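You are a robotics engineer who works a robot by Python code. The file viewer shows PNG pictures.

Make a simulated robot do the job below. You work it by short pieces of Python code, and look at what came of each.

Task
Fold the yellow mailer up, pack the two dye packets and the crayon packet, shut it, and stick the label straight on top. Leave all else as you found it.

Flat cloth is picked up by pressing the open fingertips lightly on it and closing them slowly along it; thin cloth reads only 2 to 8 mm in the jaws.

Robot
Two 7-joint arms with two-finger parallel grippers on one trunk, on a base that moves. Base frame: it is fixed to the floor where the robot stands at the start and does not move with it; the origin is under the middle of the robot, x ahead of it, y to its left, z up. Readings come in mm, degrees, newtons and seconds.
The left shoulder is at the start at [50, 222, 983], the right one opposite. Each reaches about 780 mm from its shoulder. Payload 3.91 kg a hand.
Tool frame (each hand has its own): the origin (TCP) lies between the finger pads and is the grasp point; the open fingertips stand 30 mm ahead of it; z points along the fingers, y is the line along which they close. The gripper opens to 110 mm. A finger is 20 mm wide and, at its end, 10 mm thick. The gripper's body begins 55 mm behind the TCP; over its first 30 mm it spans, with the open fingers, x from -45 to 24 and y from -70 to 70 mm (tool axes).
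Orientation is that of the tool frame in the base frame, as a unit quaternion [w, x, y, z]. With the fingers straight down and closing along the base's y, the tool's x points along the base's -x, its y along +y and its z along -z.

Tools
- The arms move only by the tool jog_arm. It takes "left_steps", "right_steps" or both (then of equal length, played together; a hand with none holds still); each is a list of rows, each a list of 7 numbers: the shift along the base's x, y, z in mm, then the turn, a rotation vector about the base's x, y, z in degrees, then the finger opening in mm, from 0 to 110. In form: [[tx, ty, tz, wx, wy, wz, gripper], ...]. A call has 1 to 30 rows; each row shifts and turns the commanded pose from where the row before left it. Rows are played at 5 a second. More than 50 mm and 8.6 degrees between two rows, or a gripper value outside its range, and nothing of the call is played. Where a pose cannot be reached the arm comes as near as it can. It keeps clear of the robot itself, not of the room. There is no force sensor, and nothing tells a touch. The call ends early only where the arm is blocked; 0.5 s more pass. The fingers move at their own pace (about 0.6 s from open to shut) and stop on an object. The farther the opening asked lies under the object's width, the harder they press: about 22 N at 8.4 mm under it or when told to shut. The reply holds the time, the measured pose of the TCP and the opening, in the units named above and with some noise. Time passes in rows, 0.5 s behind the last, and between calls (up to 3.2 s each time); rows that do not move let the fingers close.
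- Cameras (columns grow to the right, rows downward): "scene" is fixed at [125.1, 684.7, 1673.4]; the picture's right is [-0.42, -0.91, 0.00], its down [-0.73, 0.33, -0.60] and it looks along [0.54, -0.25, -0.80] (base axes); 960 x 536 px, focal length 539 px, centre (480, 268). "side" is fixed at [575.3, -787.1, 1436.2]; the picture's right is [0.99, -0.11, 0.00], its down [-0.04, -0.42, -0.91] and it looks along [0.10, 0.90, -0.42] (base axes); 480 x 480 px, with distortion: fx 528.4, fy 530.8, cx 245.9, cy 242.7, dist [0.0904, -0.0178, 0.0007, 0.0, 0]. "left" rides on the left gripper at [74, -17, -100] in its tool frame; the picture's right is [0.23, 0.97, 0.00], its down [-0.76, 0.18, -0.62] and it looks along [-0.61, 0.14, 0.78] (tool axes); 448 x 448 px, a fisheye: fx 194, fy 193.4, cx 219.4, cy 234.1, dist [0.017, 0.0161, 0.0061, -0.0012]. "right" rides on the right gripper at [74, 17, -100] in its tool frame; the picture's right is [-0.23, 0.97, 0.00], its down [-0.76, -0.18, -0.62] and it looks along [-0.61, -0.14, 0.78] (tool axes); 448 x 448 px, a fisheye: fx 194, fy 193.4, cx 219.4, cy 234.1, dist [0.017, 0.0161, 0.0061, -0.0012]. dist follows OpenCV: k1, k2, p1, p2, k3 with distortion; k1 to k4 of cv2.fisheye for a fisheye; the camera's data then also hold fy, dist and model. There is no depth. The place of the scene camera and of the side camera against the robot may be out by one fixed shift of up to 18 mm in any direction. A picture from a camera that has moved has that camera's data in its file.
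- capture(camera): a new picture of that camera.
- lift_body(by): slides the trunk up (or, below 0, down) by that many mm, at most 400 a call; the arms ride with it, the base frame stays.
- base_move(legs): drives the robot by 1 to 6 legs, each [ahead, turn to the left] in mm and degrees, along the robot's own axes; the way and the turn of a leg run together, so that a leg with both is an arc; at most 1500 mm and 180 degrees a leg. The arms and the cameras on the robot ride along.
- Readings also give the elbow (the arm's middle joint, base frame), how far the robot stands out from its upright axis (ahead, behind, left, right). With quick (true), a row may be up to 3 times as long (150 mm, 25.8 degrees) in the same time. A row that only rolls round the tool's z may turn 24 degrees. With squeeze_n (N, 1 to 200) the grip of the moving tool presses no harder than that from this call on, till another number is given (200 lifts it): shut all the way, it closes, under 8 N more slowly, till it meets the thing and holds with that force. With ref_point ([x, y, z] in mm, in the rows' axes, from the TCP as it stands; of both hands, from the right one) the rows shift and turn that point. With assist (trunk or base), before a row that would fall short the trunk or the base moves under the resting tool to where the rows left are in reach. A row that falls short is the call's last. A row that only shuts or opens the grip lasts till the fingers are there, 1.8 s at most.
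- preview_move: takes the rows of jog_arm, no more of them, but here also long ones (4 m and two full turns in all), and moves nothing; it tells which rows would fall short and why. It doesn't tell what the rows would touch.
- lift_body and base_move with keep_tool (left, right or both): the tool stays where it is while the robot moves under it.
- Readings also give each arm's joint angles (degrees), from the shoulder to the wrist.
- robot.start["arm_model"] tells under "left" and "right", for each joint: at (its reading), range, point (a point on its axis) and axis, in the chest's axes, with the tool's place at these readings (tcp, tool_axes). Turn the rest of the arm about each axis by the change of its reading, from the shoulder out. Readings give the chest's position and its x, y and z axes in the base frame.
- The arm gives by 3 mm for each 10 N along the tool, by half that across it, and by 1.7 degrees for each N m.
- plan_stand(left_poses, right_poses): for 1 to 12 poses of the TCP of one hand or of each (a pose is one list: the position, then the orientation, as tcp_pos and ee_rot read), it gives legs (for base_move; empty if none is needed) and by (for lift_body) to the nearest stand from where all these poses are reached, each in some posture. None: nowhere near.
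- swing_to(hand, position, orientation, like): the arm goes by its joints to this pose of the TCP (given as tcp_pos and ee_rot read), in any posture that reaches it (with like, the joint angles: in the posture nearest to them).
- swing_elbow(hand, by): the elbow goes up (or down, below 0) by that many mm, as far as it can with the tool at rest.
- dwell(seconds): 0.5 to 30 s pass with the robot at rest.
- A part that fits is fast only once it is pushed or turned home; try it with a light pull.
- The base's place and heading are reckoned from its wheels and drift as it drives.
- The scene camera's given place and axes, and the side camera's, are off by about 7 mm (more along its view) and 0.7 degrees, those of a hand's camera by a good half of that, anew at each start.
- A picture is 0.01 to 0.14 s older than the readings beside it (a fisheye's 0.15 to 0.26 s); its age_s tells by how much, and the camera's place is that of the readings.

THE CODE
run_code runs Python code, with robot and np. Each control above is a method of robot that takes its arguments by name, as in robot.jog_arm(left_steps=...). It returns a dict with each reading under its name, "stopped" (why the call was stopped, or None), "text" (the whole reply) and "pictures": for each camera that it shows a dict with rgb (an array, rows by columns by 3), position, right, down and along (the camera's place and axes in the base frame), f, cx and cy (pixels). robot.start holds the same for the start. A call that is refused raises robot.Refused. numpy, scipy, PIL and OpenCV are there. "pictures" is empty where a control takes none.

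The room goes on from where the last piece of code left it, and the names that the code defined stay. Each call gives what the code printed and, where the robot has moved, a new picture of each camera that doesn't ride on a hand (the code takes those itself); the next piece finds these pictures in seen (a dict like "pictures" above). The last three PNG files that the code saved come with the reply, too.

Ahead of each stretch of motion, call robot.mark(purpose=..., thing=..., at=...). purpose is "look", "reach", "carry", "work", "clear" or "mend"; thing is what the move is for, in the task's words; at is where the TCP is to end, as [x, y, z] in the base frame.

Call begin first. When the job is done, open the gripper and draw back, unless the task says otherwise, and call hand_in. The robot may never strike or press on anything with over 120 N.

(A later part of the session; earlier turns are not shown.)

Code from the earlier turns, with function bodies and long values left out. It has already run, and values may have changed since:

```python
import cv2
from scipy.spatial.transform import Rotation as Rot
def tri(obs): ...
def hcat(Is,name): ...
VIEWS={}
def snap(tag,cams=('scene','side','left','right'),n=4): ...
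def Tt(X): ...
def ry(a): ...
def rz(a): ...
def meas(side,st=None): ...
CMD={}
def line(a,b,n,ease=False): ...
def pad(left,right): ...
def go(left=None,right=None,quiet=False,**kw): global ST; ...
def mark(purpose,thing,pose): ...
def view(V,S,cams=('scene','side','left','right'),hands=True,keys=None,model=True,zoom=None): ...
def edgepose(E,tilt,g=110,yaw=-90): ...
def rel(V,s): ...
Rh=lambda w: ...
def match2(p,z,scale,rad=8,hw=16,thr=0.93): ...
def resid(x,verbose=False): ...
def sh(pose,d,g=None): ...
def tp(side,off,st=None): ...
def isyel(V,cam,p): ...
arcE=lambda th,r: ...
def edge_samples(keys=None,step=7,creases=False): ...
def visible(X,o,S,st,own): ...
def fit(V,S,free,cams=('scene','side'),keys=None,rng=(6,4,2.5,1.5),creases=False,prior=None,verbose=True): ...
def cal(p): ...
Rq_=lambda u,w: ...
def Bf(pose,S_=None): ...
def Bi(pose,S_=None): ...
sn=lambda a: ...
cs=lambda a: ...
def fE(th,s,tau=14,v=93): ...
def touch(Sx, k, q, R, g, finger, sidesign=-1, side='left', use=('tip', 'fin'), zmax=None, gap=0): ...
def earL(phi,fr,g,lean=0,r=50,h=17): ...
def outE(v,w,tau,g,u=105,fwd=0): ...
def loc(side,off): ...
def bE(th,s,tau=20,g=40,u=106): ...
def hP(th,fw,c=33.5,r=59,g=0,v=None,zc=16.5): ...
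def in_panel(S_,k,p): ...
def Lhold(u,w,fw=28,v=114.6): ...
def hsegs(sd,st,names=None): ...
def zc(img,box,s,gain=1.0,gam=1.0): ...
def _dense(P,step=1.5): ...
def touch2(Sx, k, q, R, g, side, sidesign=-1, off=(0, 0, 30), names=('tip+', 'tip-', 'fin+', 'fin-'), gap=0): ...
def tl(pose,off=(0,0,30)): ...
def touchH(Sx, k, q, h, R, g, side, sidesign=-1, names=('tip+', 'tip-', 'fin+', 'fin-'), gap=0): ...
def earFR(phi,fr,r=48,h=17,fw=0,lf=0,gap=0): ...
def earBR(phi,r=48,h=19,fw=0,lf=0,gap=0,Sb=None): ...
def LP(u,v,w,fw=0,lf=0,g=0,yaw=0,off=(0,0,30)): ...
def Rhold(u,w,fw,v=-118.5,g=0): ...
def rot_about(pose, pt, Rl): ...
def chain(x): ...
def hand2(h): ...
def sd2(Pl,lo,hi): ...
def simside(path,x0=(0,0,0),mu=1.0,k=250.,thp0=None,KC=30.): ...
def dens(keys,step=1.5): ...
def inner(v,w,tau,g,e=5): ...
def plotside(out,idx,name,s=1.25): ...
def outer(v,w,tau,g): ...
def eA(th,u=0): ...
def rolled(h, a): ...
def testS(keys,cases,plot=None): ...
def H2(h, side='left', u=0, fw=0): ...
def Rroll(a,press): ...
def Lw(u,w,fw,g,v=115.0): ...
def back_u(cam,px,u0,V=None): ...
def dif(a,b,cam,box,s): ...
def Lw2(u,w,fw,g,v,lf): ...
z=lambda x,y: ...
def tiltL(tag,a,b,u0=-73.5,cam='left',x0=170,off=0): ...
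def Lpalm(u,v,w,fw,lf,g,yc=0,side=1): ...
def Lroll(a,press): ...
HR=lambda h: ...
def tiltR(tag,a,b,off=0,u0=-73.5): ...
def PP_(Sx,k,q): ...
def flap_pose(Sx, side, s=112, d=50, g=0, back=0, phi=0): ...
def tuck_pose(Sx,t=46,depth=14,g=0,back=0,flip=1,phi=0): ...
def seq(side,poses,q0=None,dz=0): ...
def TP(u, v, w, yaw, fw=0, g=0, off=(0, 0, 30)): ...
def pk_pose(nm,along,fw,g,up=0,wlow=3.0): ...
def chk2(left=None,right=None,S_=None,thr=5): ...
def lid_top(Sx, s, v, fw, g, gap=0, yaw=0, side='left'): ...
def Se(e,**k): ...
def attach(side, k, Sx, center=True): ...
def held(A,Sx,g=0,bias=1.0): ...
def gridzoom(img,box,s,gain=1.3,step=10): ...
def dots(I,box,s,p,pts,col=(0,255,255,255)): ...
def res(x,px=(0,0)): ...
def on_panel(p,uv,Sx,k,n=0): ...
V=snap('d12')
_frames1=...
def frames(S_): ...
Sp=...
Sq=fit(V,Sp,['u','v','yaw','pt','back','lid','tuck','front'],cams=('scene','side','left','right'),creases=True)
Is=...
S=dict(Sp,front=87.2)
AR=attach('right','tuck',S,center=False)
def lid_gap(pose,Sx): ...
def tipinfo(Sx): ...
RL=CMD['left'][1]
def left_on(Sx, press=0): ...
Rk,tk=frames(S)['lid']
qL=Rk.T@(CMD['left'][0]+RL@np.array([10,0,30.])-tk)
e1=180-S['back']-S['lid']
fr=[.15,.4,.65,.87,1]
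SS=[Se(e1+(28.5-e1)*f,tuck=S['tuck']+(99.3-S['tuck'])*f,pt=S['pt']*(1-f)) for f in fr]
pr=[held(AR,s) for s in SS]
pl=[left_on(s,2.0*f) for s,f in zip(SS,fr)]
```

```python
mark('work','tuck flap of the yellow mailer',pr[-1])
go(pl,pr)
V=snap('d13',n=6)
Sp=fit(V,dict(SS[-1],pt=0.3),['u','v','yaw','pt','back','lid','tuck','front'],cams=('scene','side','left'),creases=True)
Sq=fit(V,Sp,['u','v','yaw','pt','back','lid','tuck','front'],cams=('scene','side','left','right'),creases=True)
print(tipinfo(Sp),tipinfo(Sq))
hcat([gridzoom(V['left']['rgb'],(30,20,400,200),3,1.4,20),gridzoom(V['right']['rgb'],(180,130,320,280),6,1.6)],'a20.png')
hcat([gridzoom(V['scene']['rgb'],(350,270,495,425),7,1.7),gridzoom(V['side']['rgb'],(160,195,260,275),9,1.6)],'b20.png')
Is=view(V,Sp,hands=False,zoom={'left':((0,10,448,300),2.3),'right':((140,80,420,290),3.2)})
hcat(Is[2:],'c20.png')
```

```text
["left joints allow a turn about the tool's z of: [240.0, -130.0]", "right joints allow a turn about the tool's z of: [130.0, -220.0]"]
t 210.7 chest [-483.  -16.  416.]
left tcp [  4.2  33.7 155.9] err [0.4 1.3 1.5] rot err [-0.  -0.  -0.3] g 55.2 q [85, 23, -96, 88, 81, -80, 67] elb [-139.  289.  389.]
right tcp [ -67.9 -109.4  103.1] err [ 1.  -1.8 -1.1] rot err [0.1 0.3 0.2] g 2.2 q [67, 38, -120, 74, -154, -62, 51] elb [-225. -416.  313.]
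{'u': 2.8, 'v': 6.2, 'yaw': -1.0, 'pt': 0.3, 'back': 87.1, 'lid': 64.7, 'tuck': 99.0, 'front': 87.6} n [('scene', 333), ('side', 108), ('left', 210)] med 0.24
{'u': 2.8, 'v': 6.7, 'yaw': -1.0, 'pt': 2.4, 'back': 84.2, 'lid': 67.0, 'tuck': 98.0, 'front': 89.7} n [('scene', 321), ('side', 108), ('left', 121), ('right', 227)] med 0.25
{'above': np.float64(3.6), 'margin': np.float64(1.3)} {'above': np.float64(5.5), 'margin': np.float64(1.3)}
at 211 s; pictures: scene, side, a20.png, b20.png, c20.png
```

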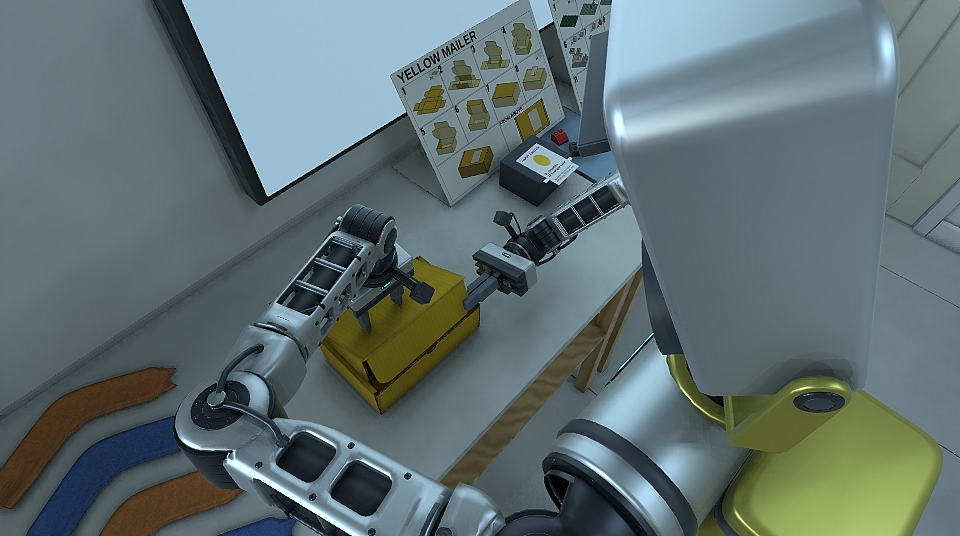

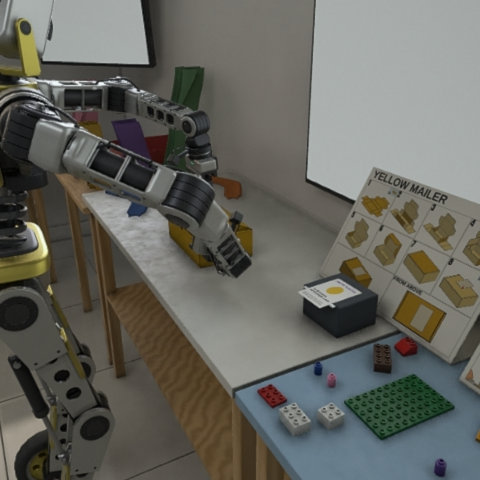

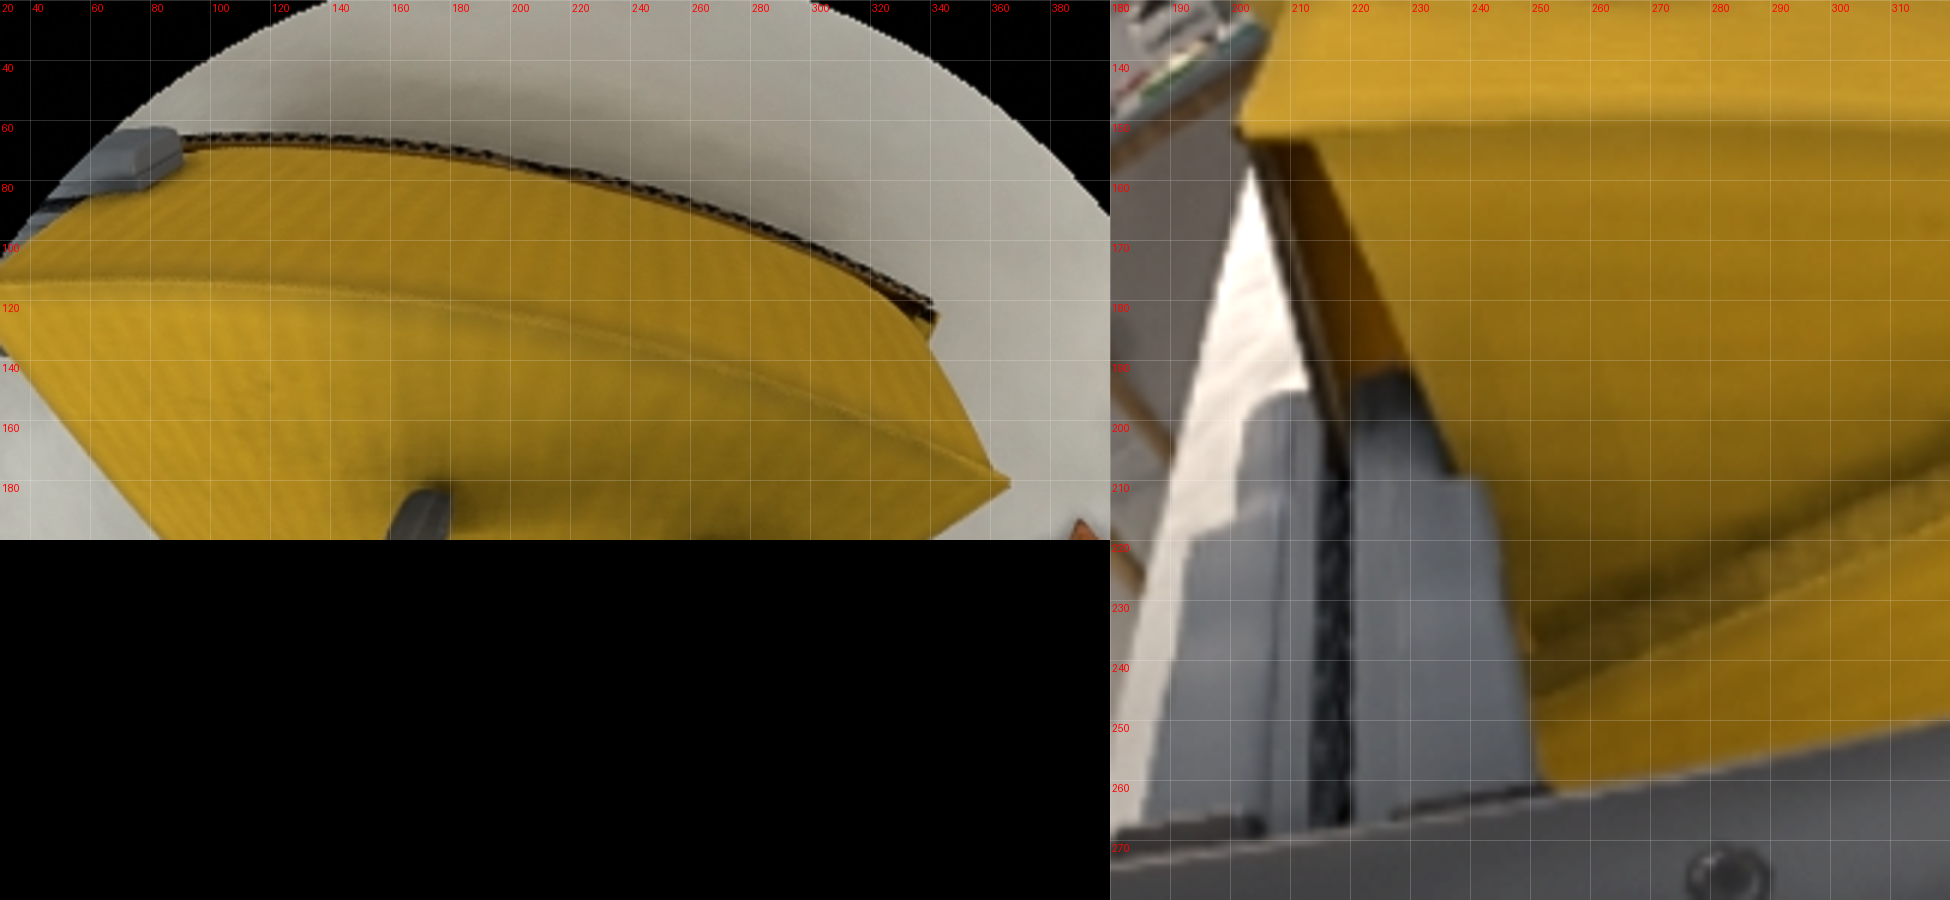

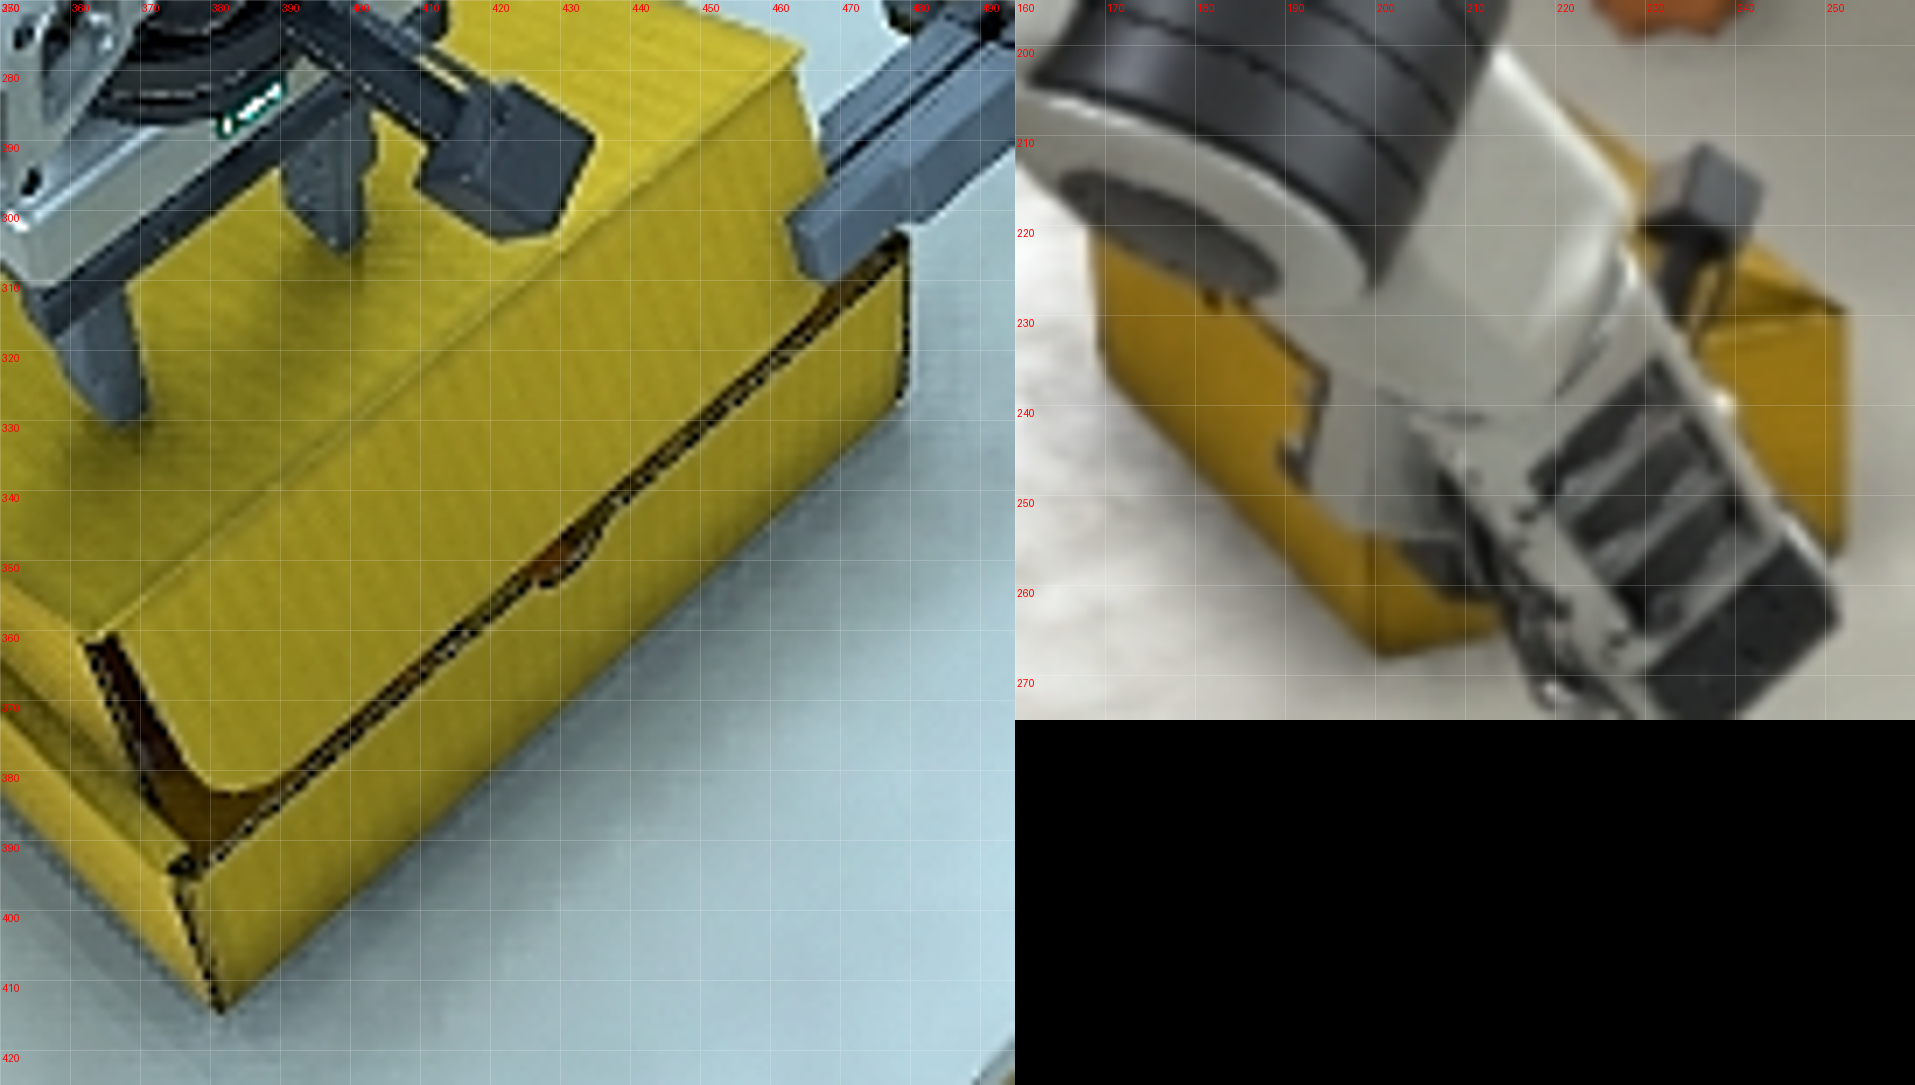

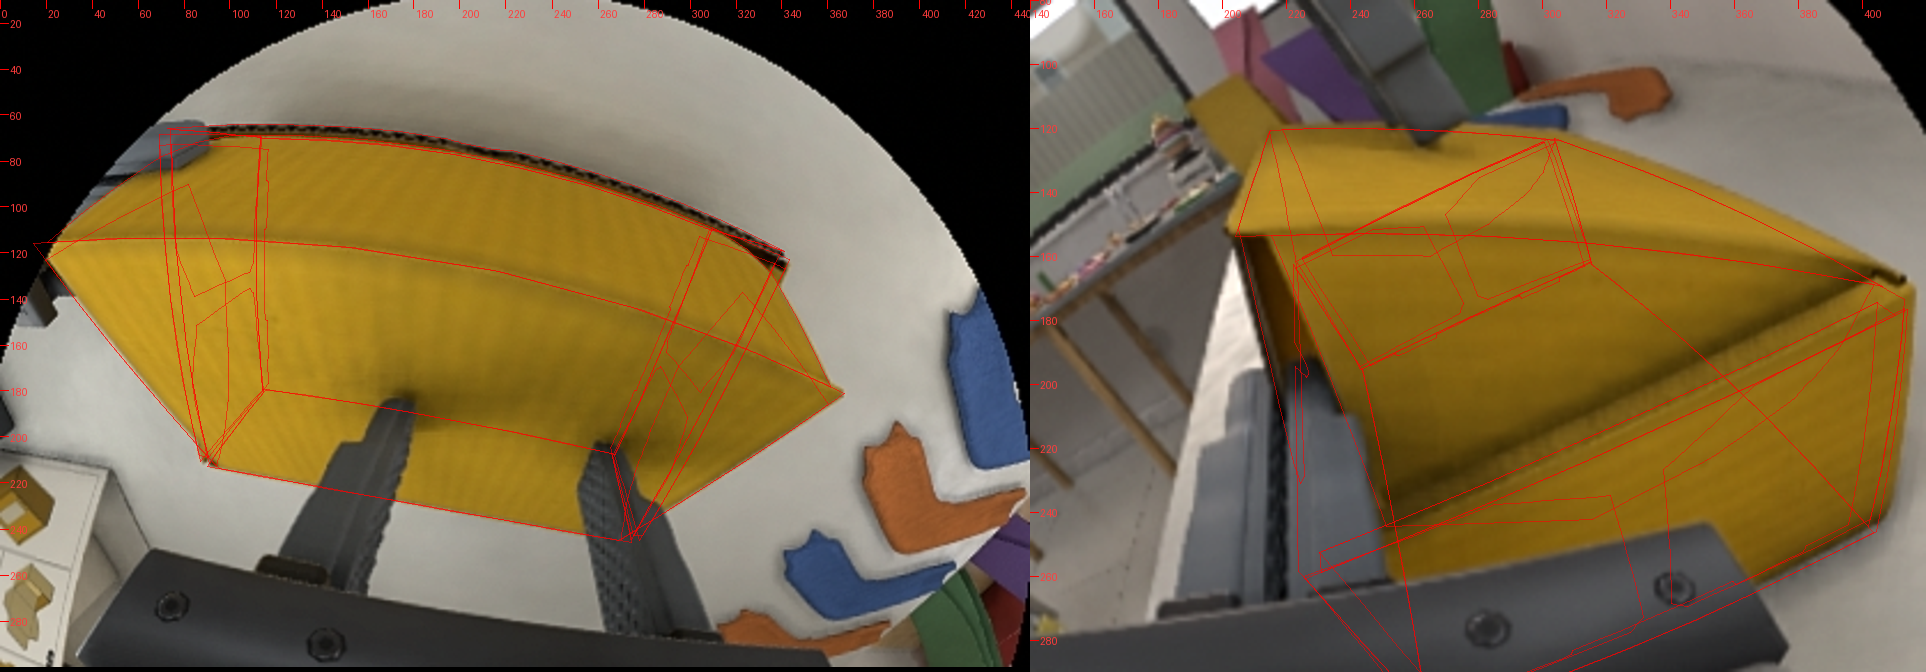

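```python
S=dict(Sp,pt=0)
AR=attach('right','tuck',S,center=False)
Rk,tk=frames(S)['tuck']; AR['p'][0]=304.3+47; AR['p'][2]=0.5; AR['bias']=CMD['right'][0]-(Rk@AR['p']+tk)
Rk,tk=frames(S)['lid']; qL=Rk.T@(CMD['left'][0]+RL@np.array([10,0,30.])-tk)
e1=180-S['back']-S['lid']
SS=[Se(e1-d,tuck=S['tuck']+t) for d,t in((0.5,0.5),(1.8,0.7),(3.2,0.7),(4.3,0.4),(4.8,0))]
pr=[held(AR,s) for s in SS]; pl=[left_on(s,0.5) for s in SS]
print(e1,(pr[-1][0]-CMD['right'][0]).round(1),(pl[-1][0]-CMD['left'][0]).round(1),tipinfo(SS[-1]))
mark('work','lid and tuck flap of the yellow mailer',pr[-1])
go(pl,pr)
V=snap('d14',n=6)
Sp=fit(V,dict(SS[-1],pt=0.3),['u','v','yaw','pt','back','lid','tuck','front'],cams=('scene','side','left'),creases=True)
print(tipinfo(Sp))
hcat([gridzoom(V['left']['rgb'],(30,20,400,260),3,1.4,20),gridzoom(V['right']['rgb'],(180,130,320,280),6,1.6)],'a21.png')
hcat([gridzoom(V['scene']['rgb'],(350,270,495,425),7,1.7),gridzoom(V['side']['rgb'],(160,195,260,275),9,1.6)],'b21.png')
```

```text
28.210000000000008 [ -1.7   0.  -12.4] [-3.6  0.1 -7.9] {'above': np.float64(-9.6), 'margin': np.float64(1.3)}
["left joints allow a turn about the tool's z of: [240.0, -100.0]", "right joints allow a turn about the tool's z of: [140.0, -220.0]"]
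t 211.9 chest [-483.  -16.  417.]
left tcp [  0.9  32.4 151.1] err [ 0.7 -0.   4.6] rot err [-0.  -0.1 -0.2] g 54.7 q [84, 23, -96, 88, 80, -79, 68] elb [-139.  290.  384.]
right tcp [ -66.5 -110.2   93.3] err [ 4.1 -2.6  1.5] rot err [ 0.1  0.1 -0.1] g 2.2 q [67, 36, -122, 71, -152, -64, 44] elb [-223. -410.  310.]
{'u': 2.8, 'v': 5.9, 'yaw': -0.8, 'pt': 0.5, 'back': 87.0, 'lid': 68.1, 'tuck': 96.0, 'front': 87.8} n [('scene', 306), ('side', 118), ('left', 199)] med 0.22
{'above': np.float64(-4.2), 'margin': np.float64(-2.2)}
at 212 s; pictures: scene, side, a21.png, b21.png
```

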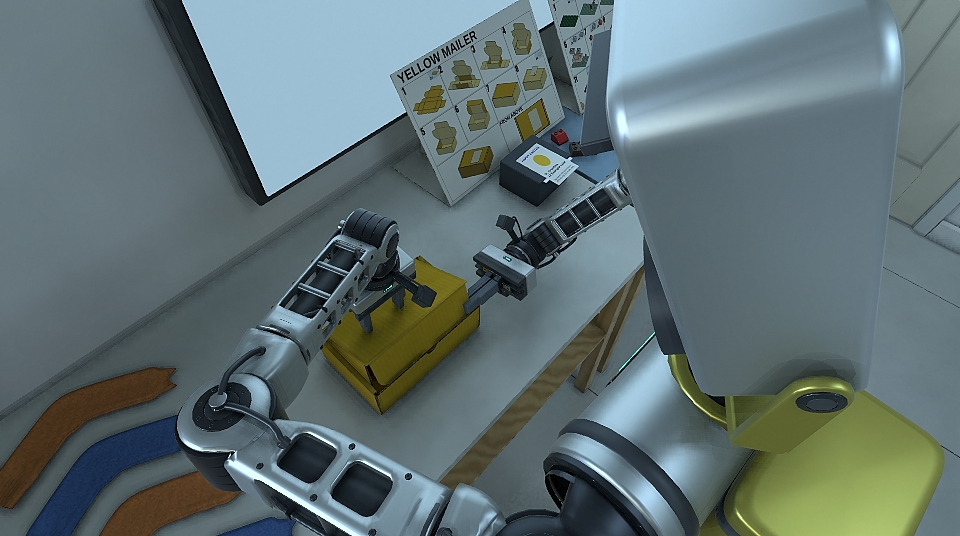

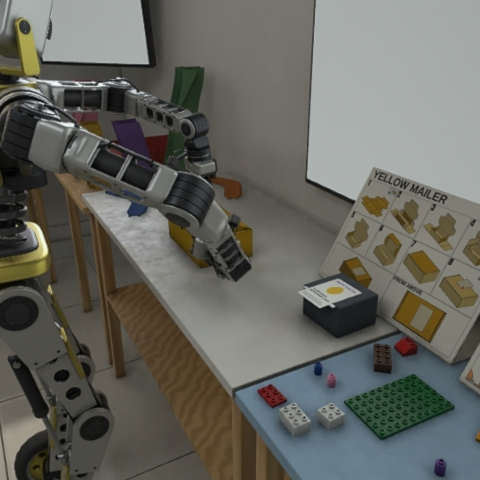

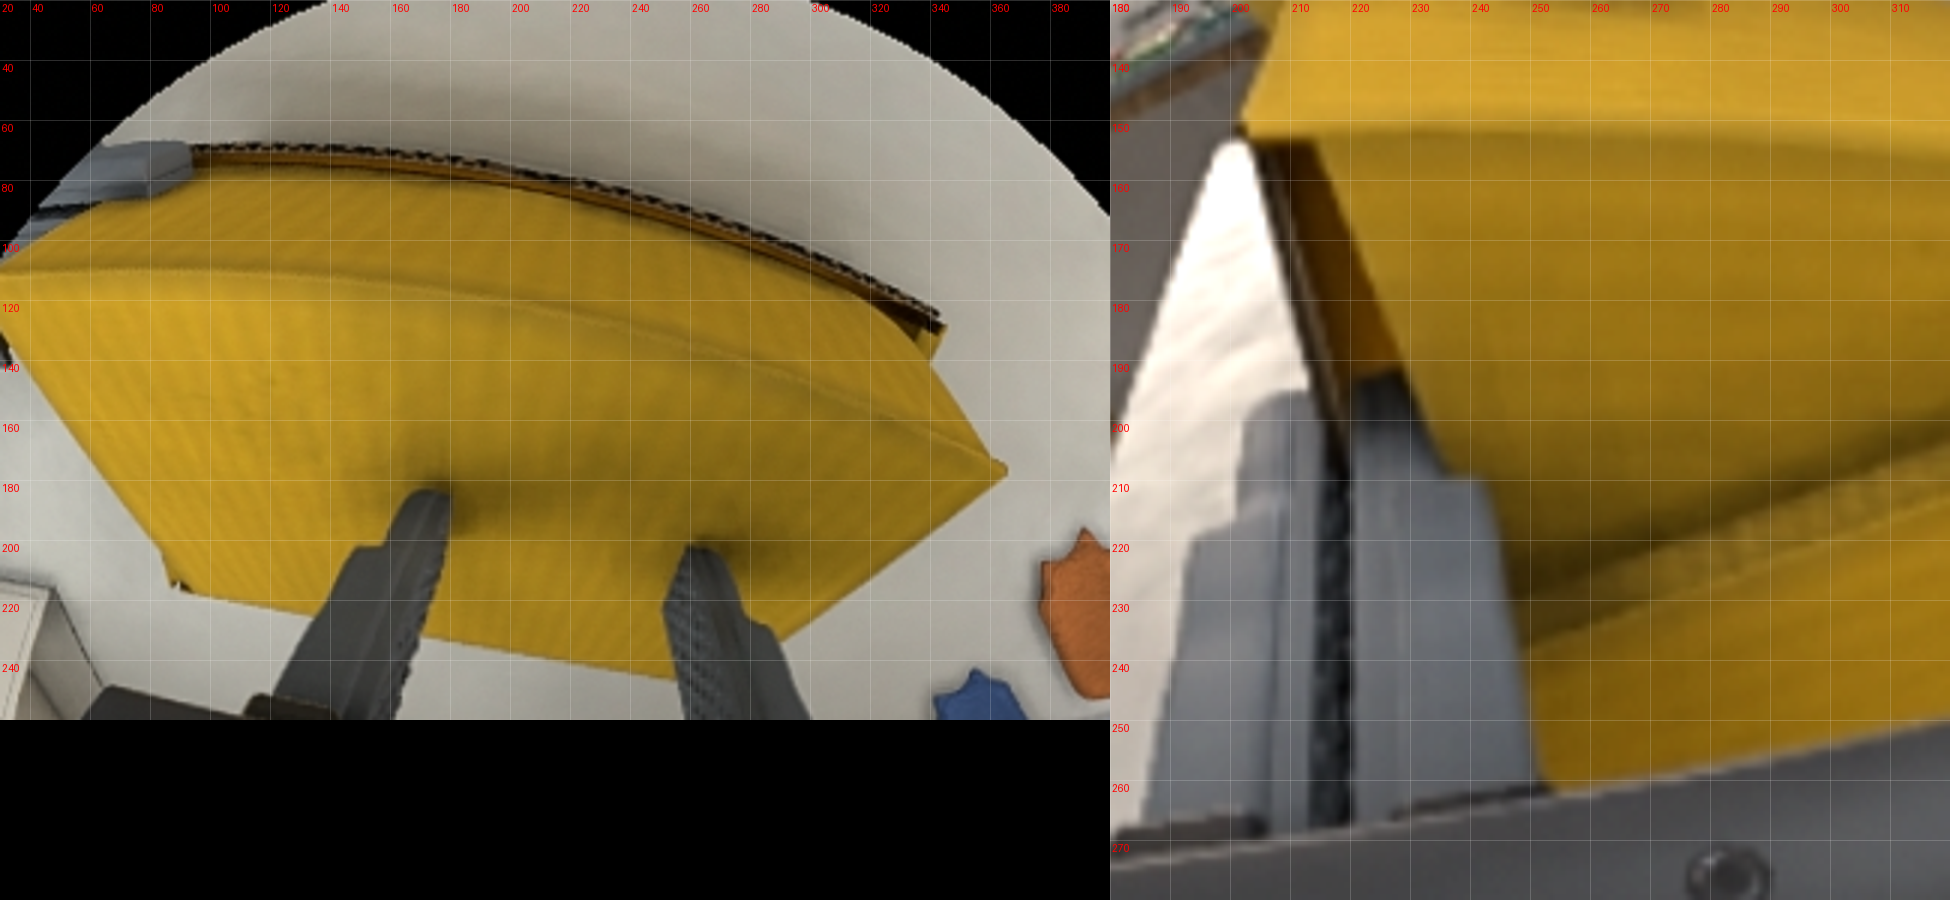

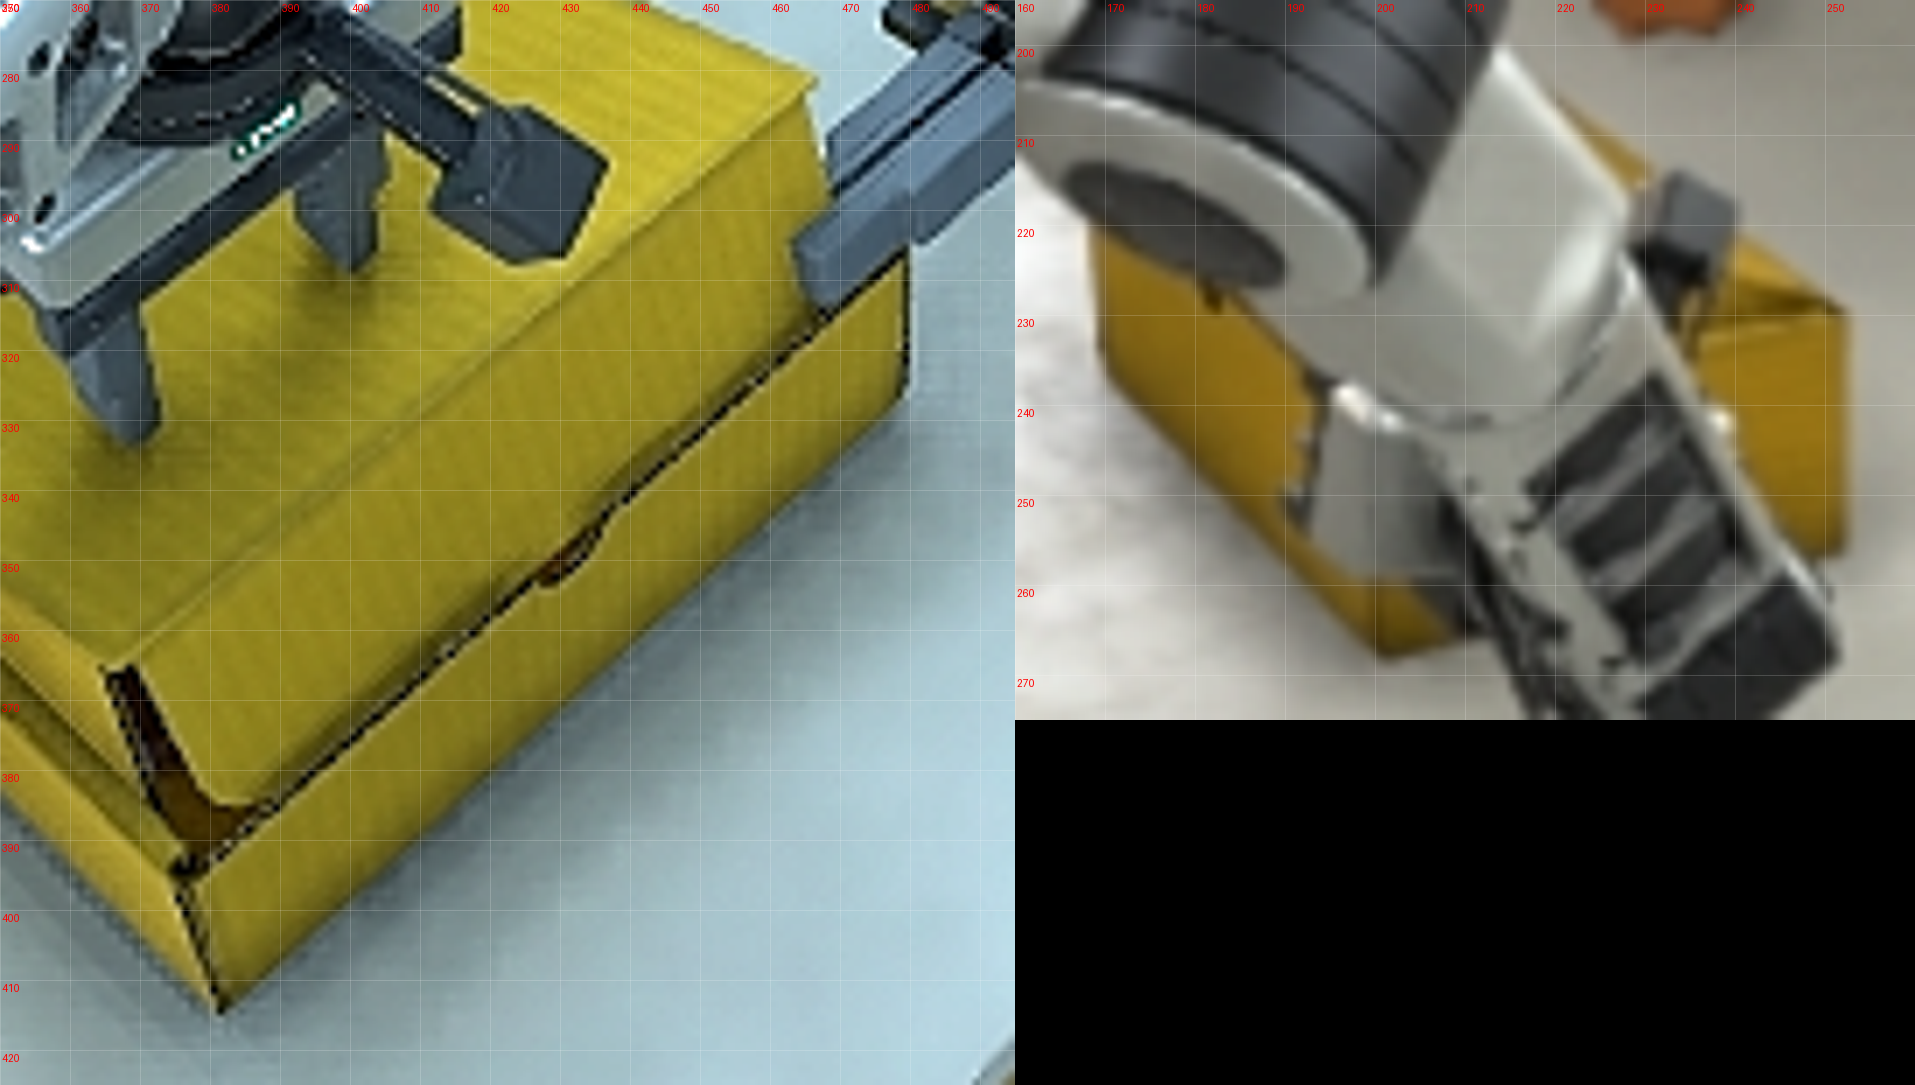

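```python
S=dict(Sp,pt=0,tuck=99.5,lid=68.6)
Va=VIEWS['d5']; Vb=VIEWS['d7']; V1_=VIEWS['d1']; V2_=VIEWS['d2']
hcat([gridzoom(Vb['scene']['rgb'],(495,125,590,210),10,1.2,5),gridzoom(Vb['side']['rgb'],(290,265,385,345),10,1.2,5)],'a22.png')
hcat([gridzoom(V1_['right']['rgb'],(0,20,160,220),5,1.2),gridzoom(V2_['right']['rgb'],(0,60,160,260),5,1.2)],'b22.png')
hcat([zc(Vb['side']['rgb'],(320,160,480,370),5,1.5),zc(Vb['scene']['rgb'],(400,0,580,200),5,1.2)],'c22.png')
```

```text
at 212 s; pictures: a22.png, b22.png, c22.png
```

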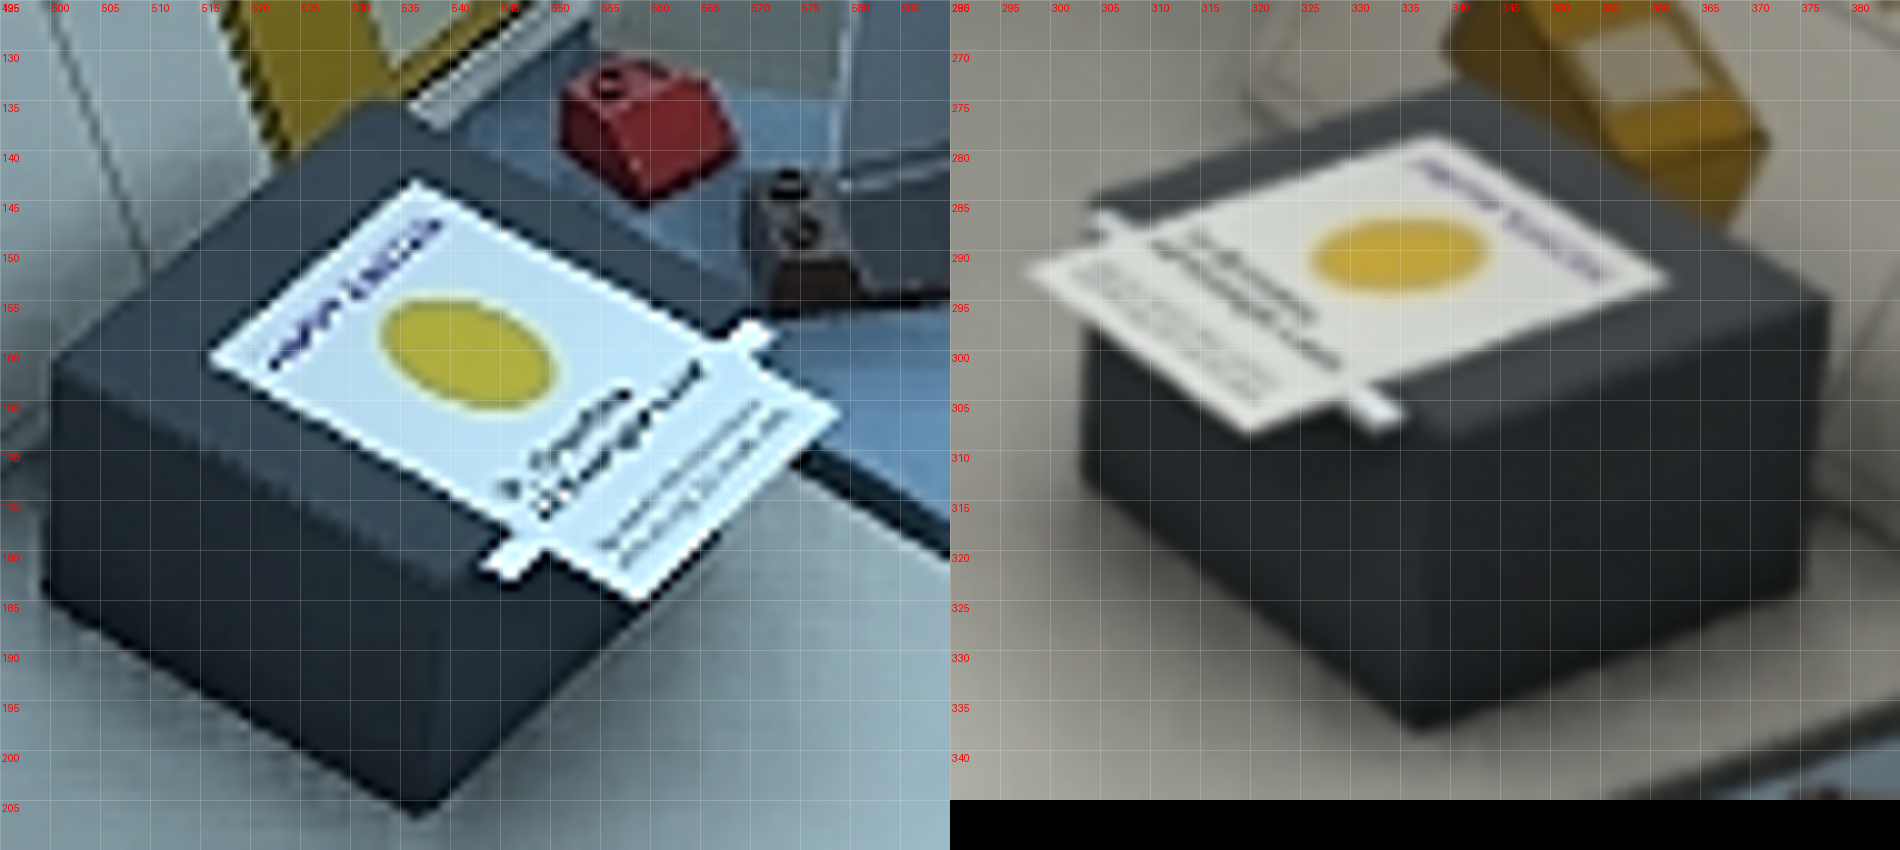

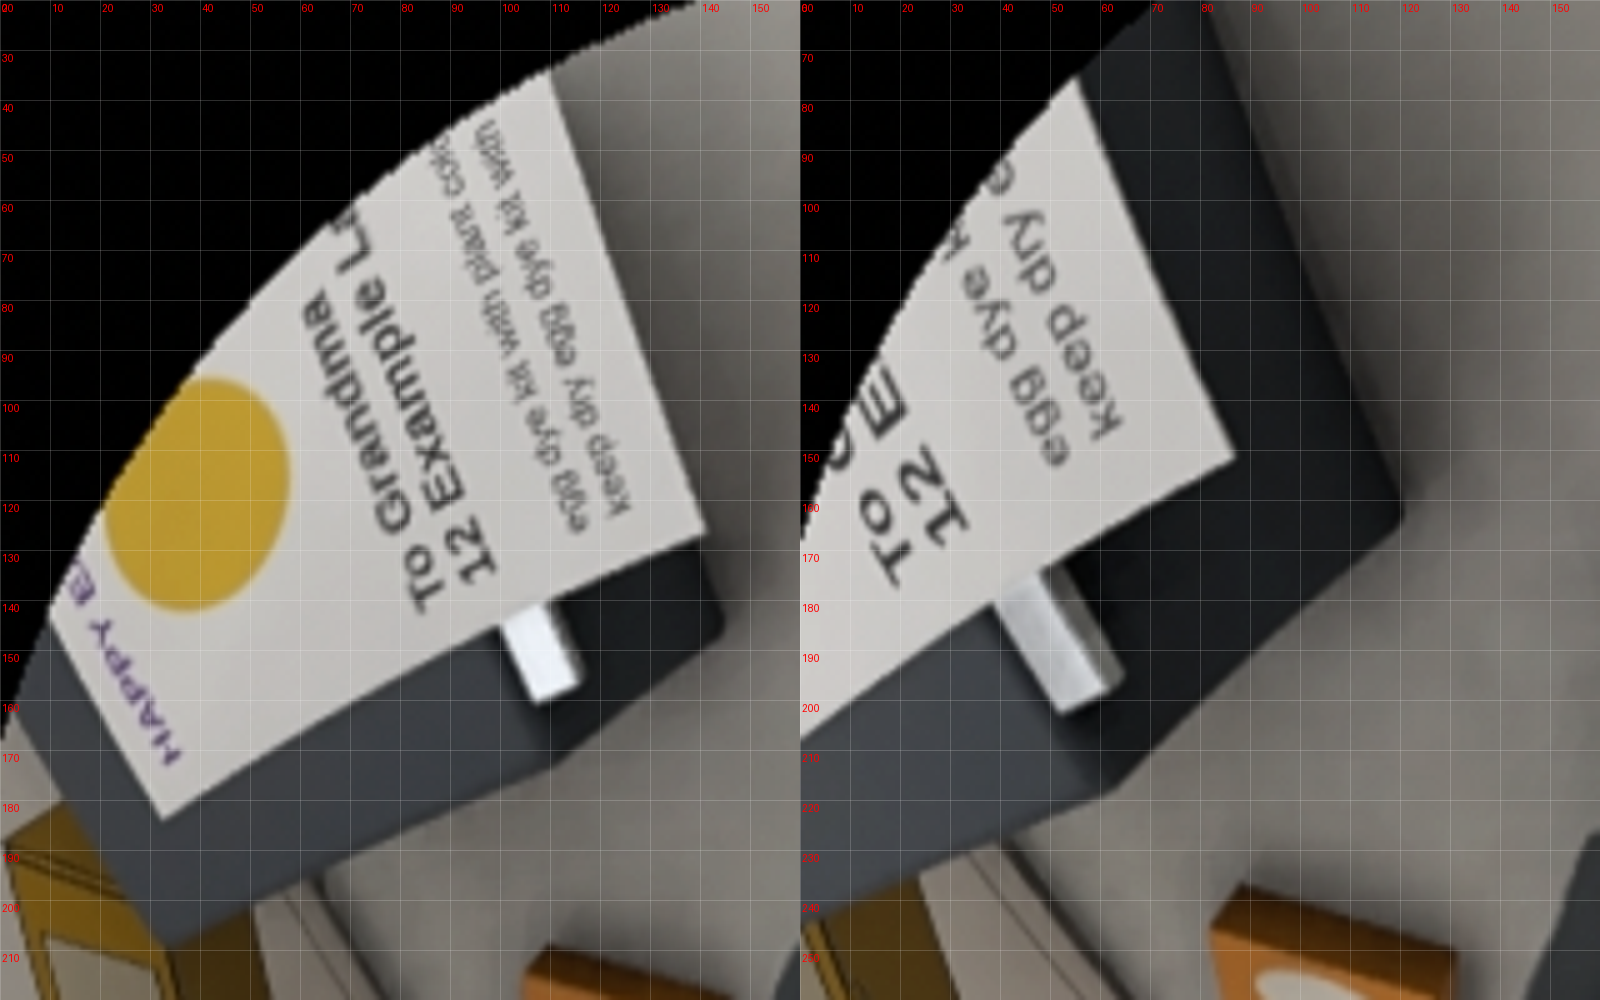

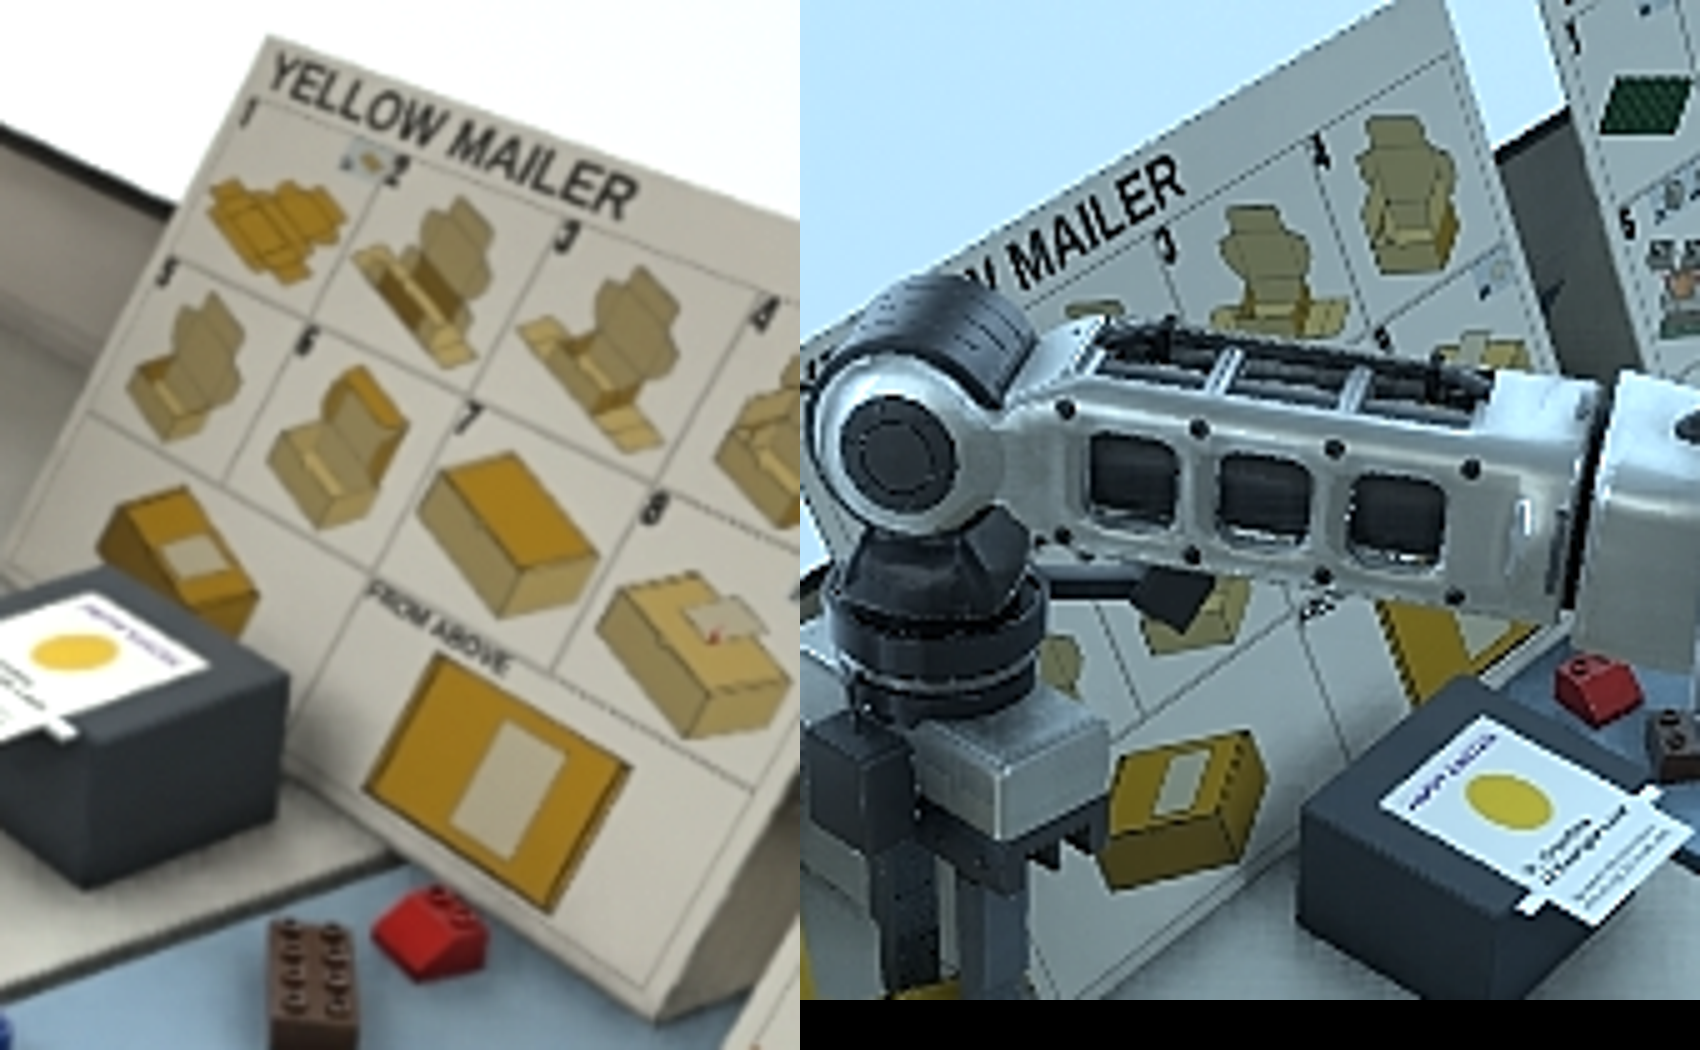

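```python
ps=cal(Vb['scene']); pd=cal(Vb['side']); p1=cal(V1_['right']); p2=cal(V2_['right'])
C={'NL':[(ps,(559,185.4)),(pd,(296.8,292)),(p1,(141.3,126.7)),(p2,(87,151.7))],
   'NR':[(ps,(579.3,166.2)),(pd,(320,308.6))],
   'FL':[(ps,(515.5,160.8)),(pd,(338.3,278)),(p1,(32.4,184.3))],
   'FR':[(ps,(536.5,142.7)),(pd,(362.3,292.8))],
   'barNL':[(p1,(116,156.6)),(p2,(62,198))],'barFL':[(p1,(107.4,161)),(p2,(52.3,202.5))]}
LC={}
for k,o in C.items():
    X,r=tri(o); LC[k]=Tt(X); print(k,Tt(X).round(1),r)
print('NL hand only',Tt(tri(C['NL'][2:])[0]).round(1),'fixed only',Tt(tri(C['NL'][:2])[0]).round(1))
# chart top view
src=np.float32([[320+438/5,160+651/5],[320+631/5,160+768/5],[320+551/5,160+914/5],[320+363/5,160+786/5]])-0.5
dst=np.float32([[40,40],[40+240*3,40],[40+240*3,40+155*3],[40,40+155*3]])
Hm=cv2.getPerspectiveTransform(src,dst); Iw=cv2.warpPerspective(Vb['side']['rgb'],Hm,(800,545),flags=cv2.INTER_CUBIC)
gridzoom(Iw,(0,0,800,545),1.3,1.5,30).save('a23.png')
def lab_pose(p,yaw,pitch,g,up=1,off=(0,0,30)):
    z=np.array([cs(yaw)*cs(pitch),sn(yaw)*cs(pitch),-sn(pitch)]); x=np.array([-sn(yaw),cs(yaw),0])*up; y=np.cross(z,x); R=np.c_[x,y,z]
    return (np.array(p,float)-R@np.array(off,float),R,g)
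for up in(1,-1):
  for yo in(0,15):
    print('up',up,'yo',yo)
    pre=lab_pose((-20,-482,76),3+yo,0,24,up); a=sh(CMD['right'],(0,-45,5)); w=line(a,pre,6)
    seq('right',[('w',x) for x in w[1::2]]+[('pick',lab_pose((22,-482,76),3+yo,0,24,up)),('lift',lab_pose((-20,-400,125),3+yo,0,24,up)),('mid',lab_pose((-40,-200,125),yo,0,24,up)),('place',lab_pose((-40,-10,94),yo-1,7,24,up))])
```

```text
NL [   5.3 -444.6   74.9] [1.2, 0.9, 1.1, 0.4]
NR [  10.5 -520.6   74.1] [0.2, 0.2]
FL [ 120.1 -437.8   76.2] [0.8, 1.1, 1.5]
FR [ 124.5 -513.6   76.6] [0.1, 0.1]
barNL [  27.5 -432.5   76. ] [0.4, 0.4]
barFL [  35.2 -431.9   75.7] [0.1, 0.1]
NL hand only [   4.3 -445.4   76.1] fixed only [   5.7 -443.3   75.1]
up 1 yo 0
r w [71, 65, -120, 91, -156, -39, 16] err 0.0 elbow [-322, -507, 362] wrist [-146, -424, 149]
r w [57, 77, -109, 96, -113, -31, -55] err 0.0 elbow [-386, -528, 365] wrist [-214, -462, 143]
r w [43, 71, -105, 81, -86, -61, -98] err 0.0 elbow [-379, -517, 328] wrist [-240, -494, 76]
r pick [46, 66, -103, 74, -86, -57, -96] err 0.0 elbow [-357, -507, 316] wrist [-198, -494, 76]
r lift [47, 74, -103, 103, -75, -59, -120] err 0.0 elbow [-387, -524, 346] wrist [-240, -412, 125]
r mid [41, 48, -101, 115, -58, -81, -157] err 0.0 elbow [-315, -453, 252] wrist [-260, -200, 125]
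r place [37, 12, -97, 96, -47, -90, -171] err 0.0 elbow [-269, -289, 180] wrist [-258, -6, 121]
up 1 yo 15
r w [71, 62, -121, 85, -157, -48, 15] err 0.0 elbow [-312, -501, 356] wrist [-134, -435, 139]
r w [58, 74, -111, 86, -136, -41, -34] err 0.0 elbow [-373, -524, 359] wrist [-196, -496, 132]
r w [42, 69, -102, 68, -110, -62, -76] err 0.0 elbow [-376, -515, 322] wrist [-229, -550, 76]
r pick [45, 64, -102, 60, -112, -59, -72] err 0.0 elbow [-351, -502, 309] wrist [-187, -550, 76]
r lift [46, 77, -100, 94, -100, -52, -96] err 0.0 elbow [-395, -528, 353] wrist [-229, -468, 125]
r mid [42, 57, -100, 115, -69, -62, -146] err 0.0 elbow [-338, -484, 282] wrist [-253, -257, 125]
r place [38, 22, -97, 103, -50, -73, -170] err 0.0 elbow [-274, -341, 193] wrist [-252, -63, 121]
up -1 yo 0
r w [54, 50, -118, 67, -133, -80, 55] err 0.0 elbow [-293, -465, 291] wrist [-151, -425, 43]
r w [47, 59, -114, 72, -108, -79, 69] err 0.0 elbow [-337, -492, 297] wrist [-216, -466, 36]
r w [48, 70, -111, 81, -84, -63, 82] err 0.0 elbow [-372, -517, 332] wrist [-240, -494, 76]
r pick [50, 65, -110, 74, -83, -58, 84] err 0.0 elbow [-350, -507, 321] wrist [-198, -494, 76]
r lift [52, 74, -109, 103, -74, -60, 61] err 0.0 elbow [-381, -524, 350] wrist [-240, -412, 125]
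r mid [45, 47, -105, 115, -57, -84, 25] err 0.0 elbow [-303, -452, 260] wrist [-260, -200, 125]
r place [34, 12, -94, 96, -50, -88, 6] err 0.0 elbow [-282, -289, 171] wrist [-258, -6, 121]
up -1 yo 15
r w [57, 50, -120, 65, -136, -81, 60] err 0.0 elbow [-286, -463, 297] wrist [-138, -436, 51]
r w [51, 58, -118, 65, -118, -80, 80] err 0.0 elbow [-327, -490, 302] wrist [-197, -500, 45]
r w [52, 68, -118, 68, -104, -66, 102] err 0.0 elbow [-359, -513, 331] wrist [-229, -550, 76]
r pick [54, 62, -117, 60, -104, -63, 107] err 0.0 elbow [-335, -500, 319] wrist [-187, -550, 76]
r lift [58, 76, -115, 94, -97, -55, 83] err 0.0 elbow [-383, -527, 362] wrist [-229, -468, 125]
r mid [52, 55, -113, 115, -66, -68, 37] err 0.0 elbow [-313, -480, 297] wrist [-253, -257, 125]
r place [37, 22, -96, 103, -51, -72, 9] err 0.0 elbow [-279, -342, 190] wrist [-252, -63, 121]
at 212 s; pictures: a23.png
```

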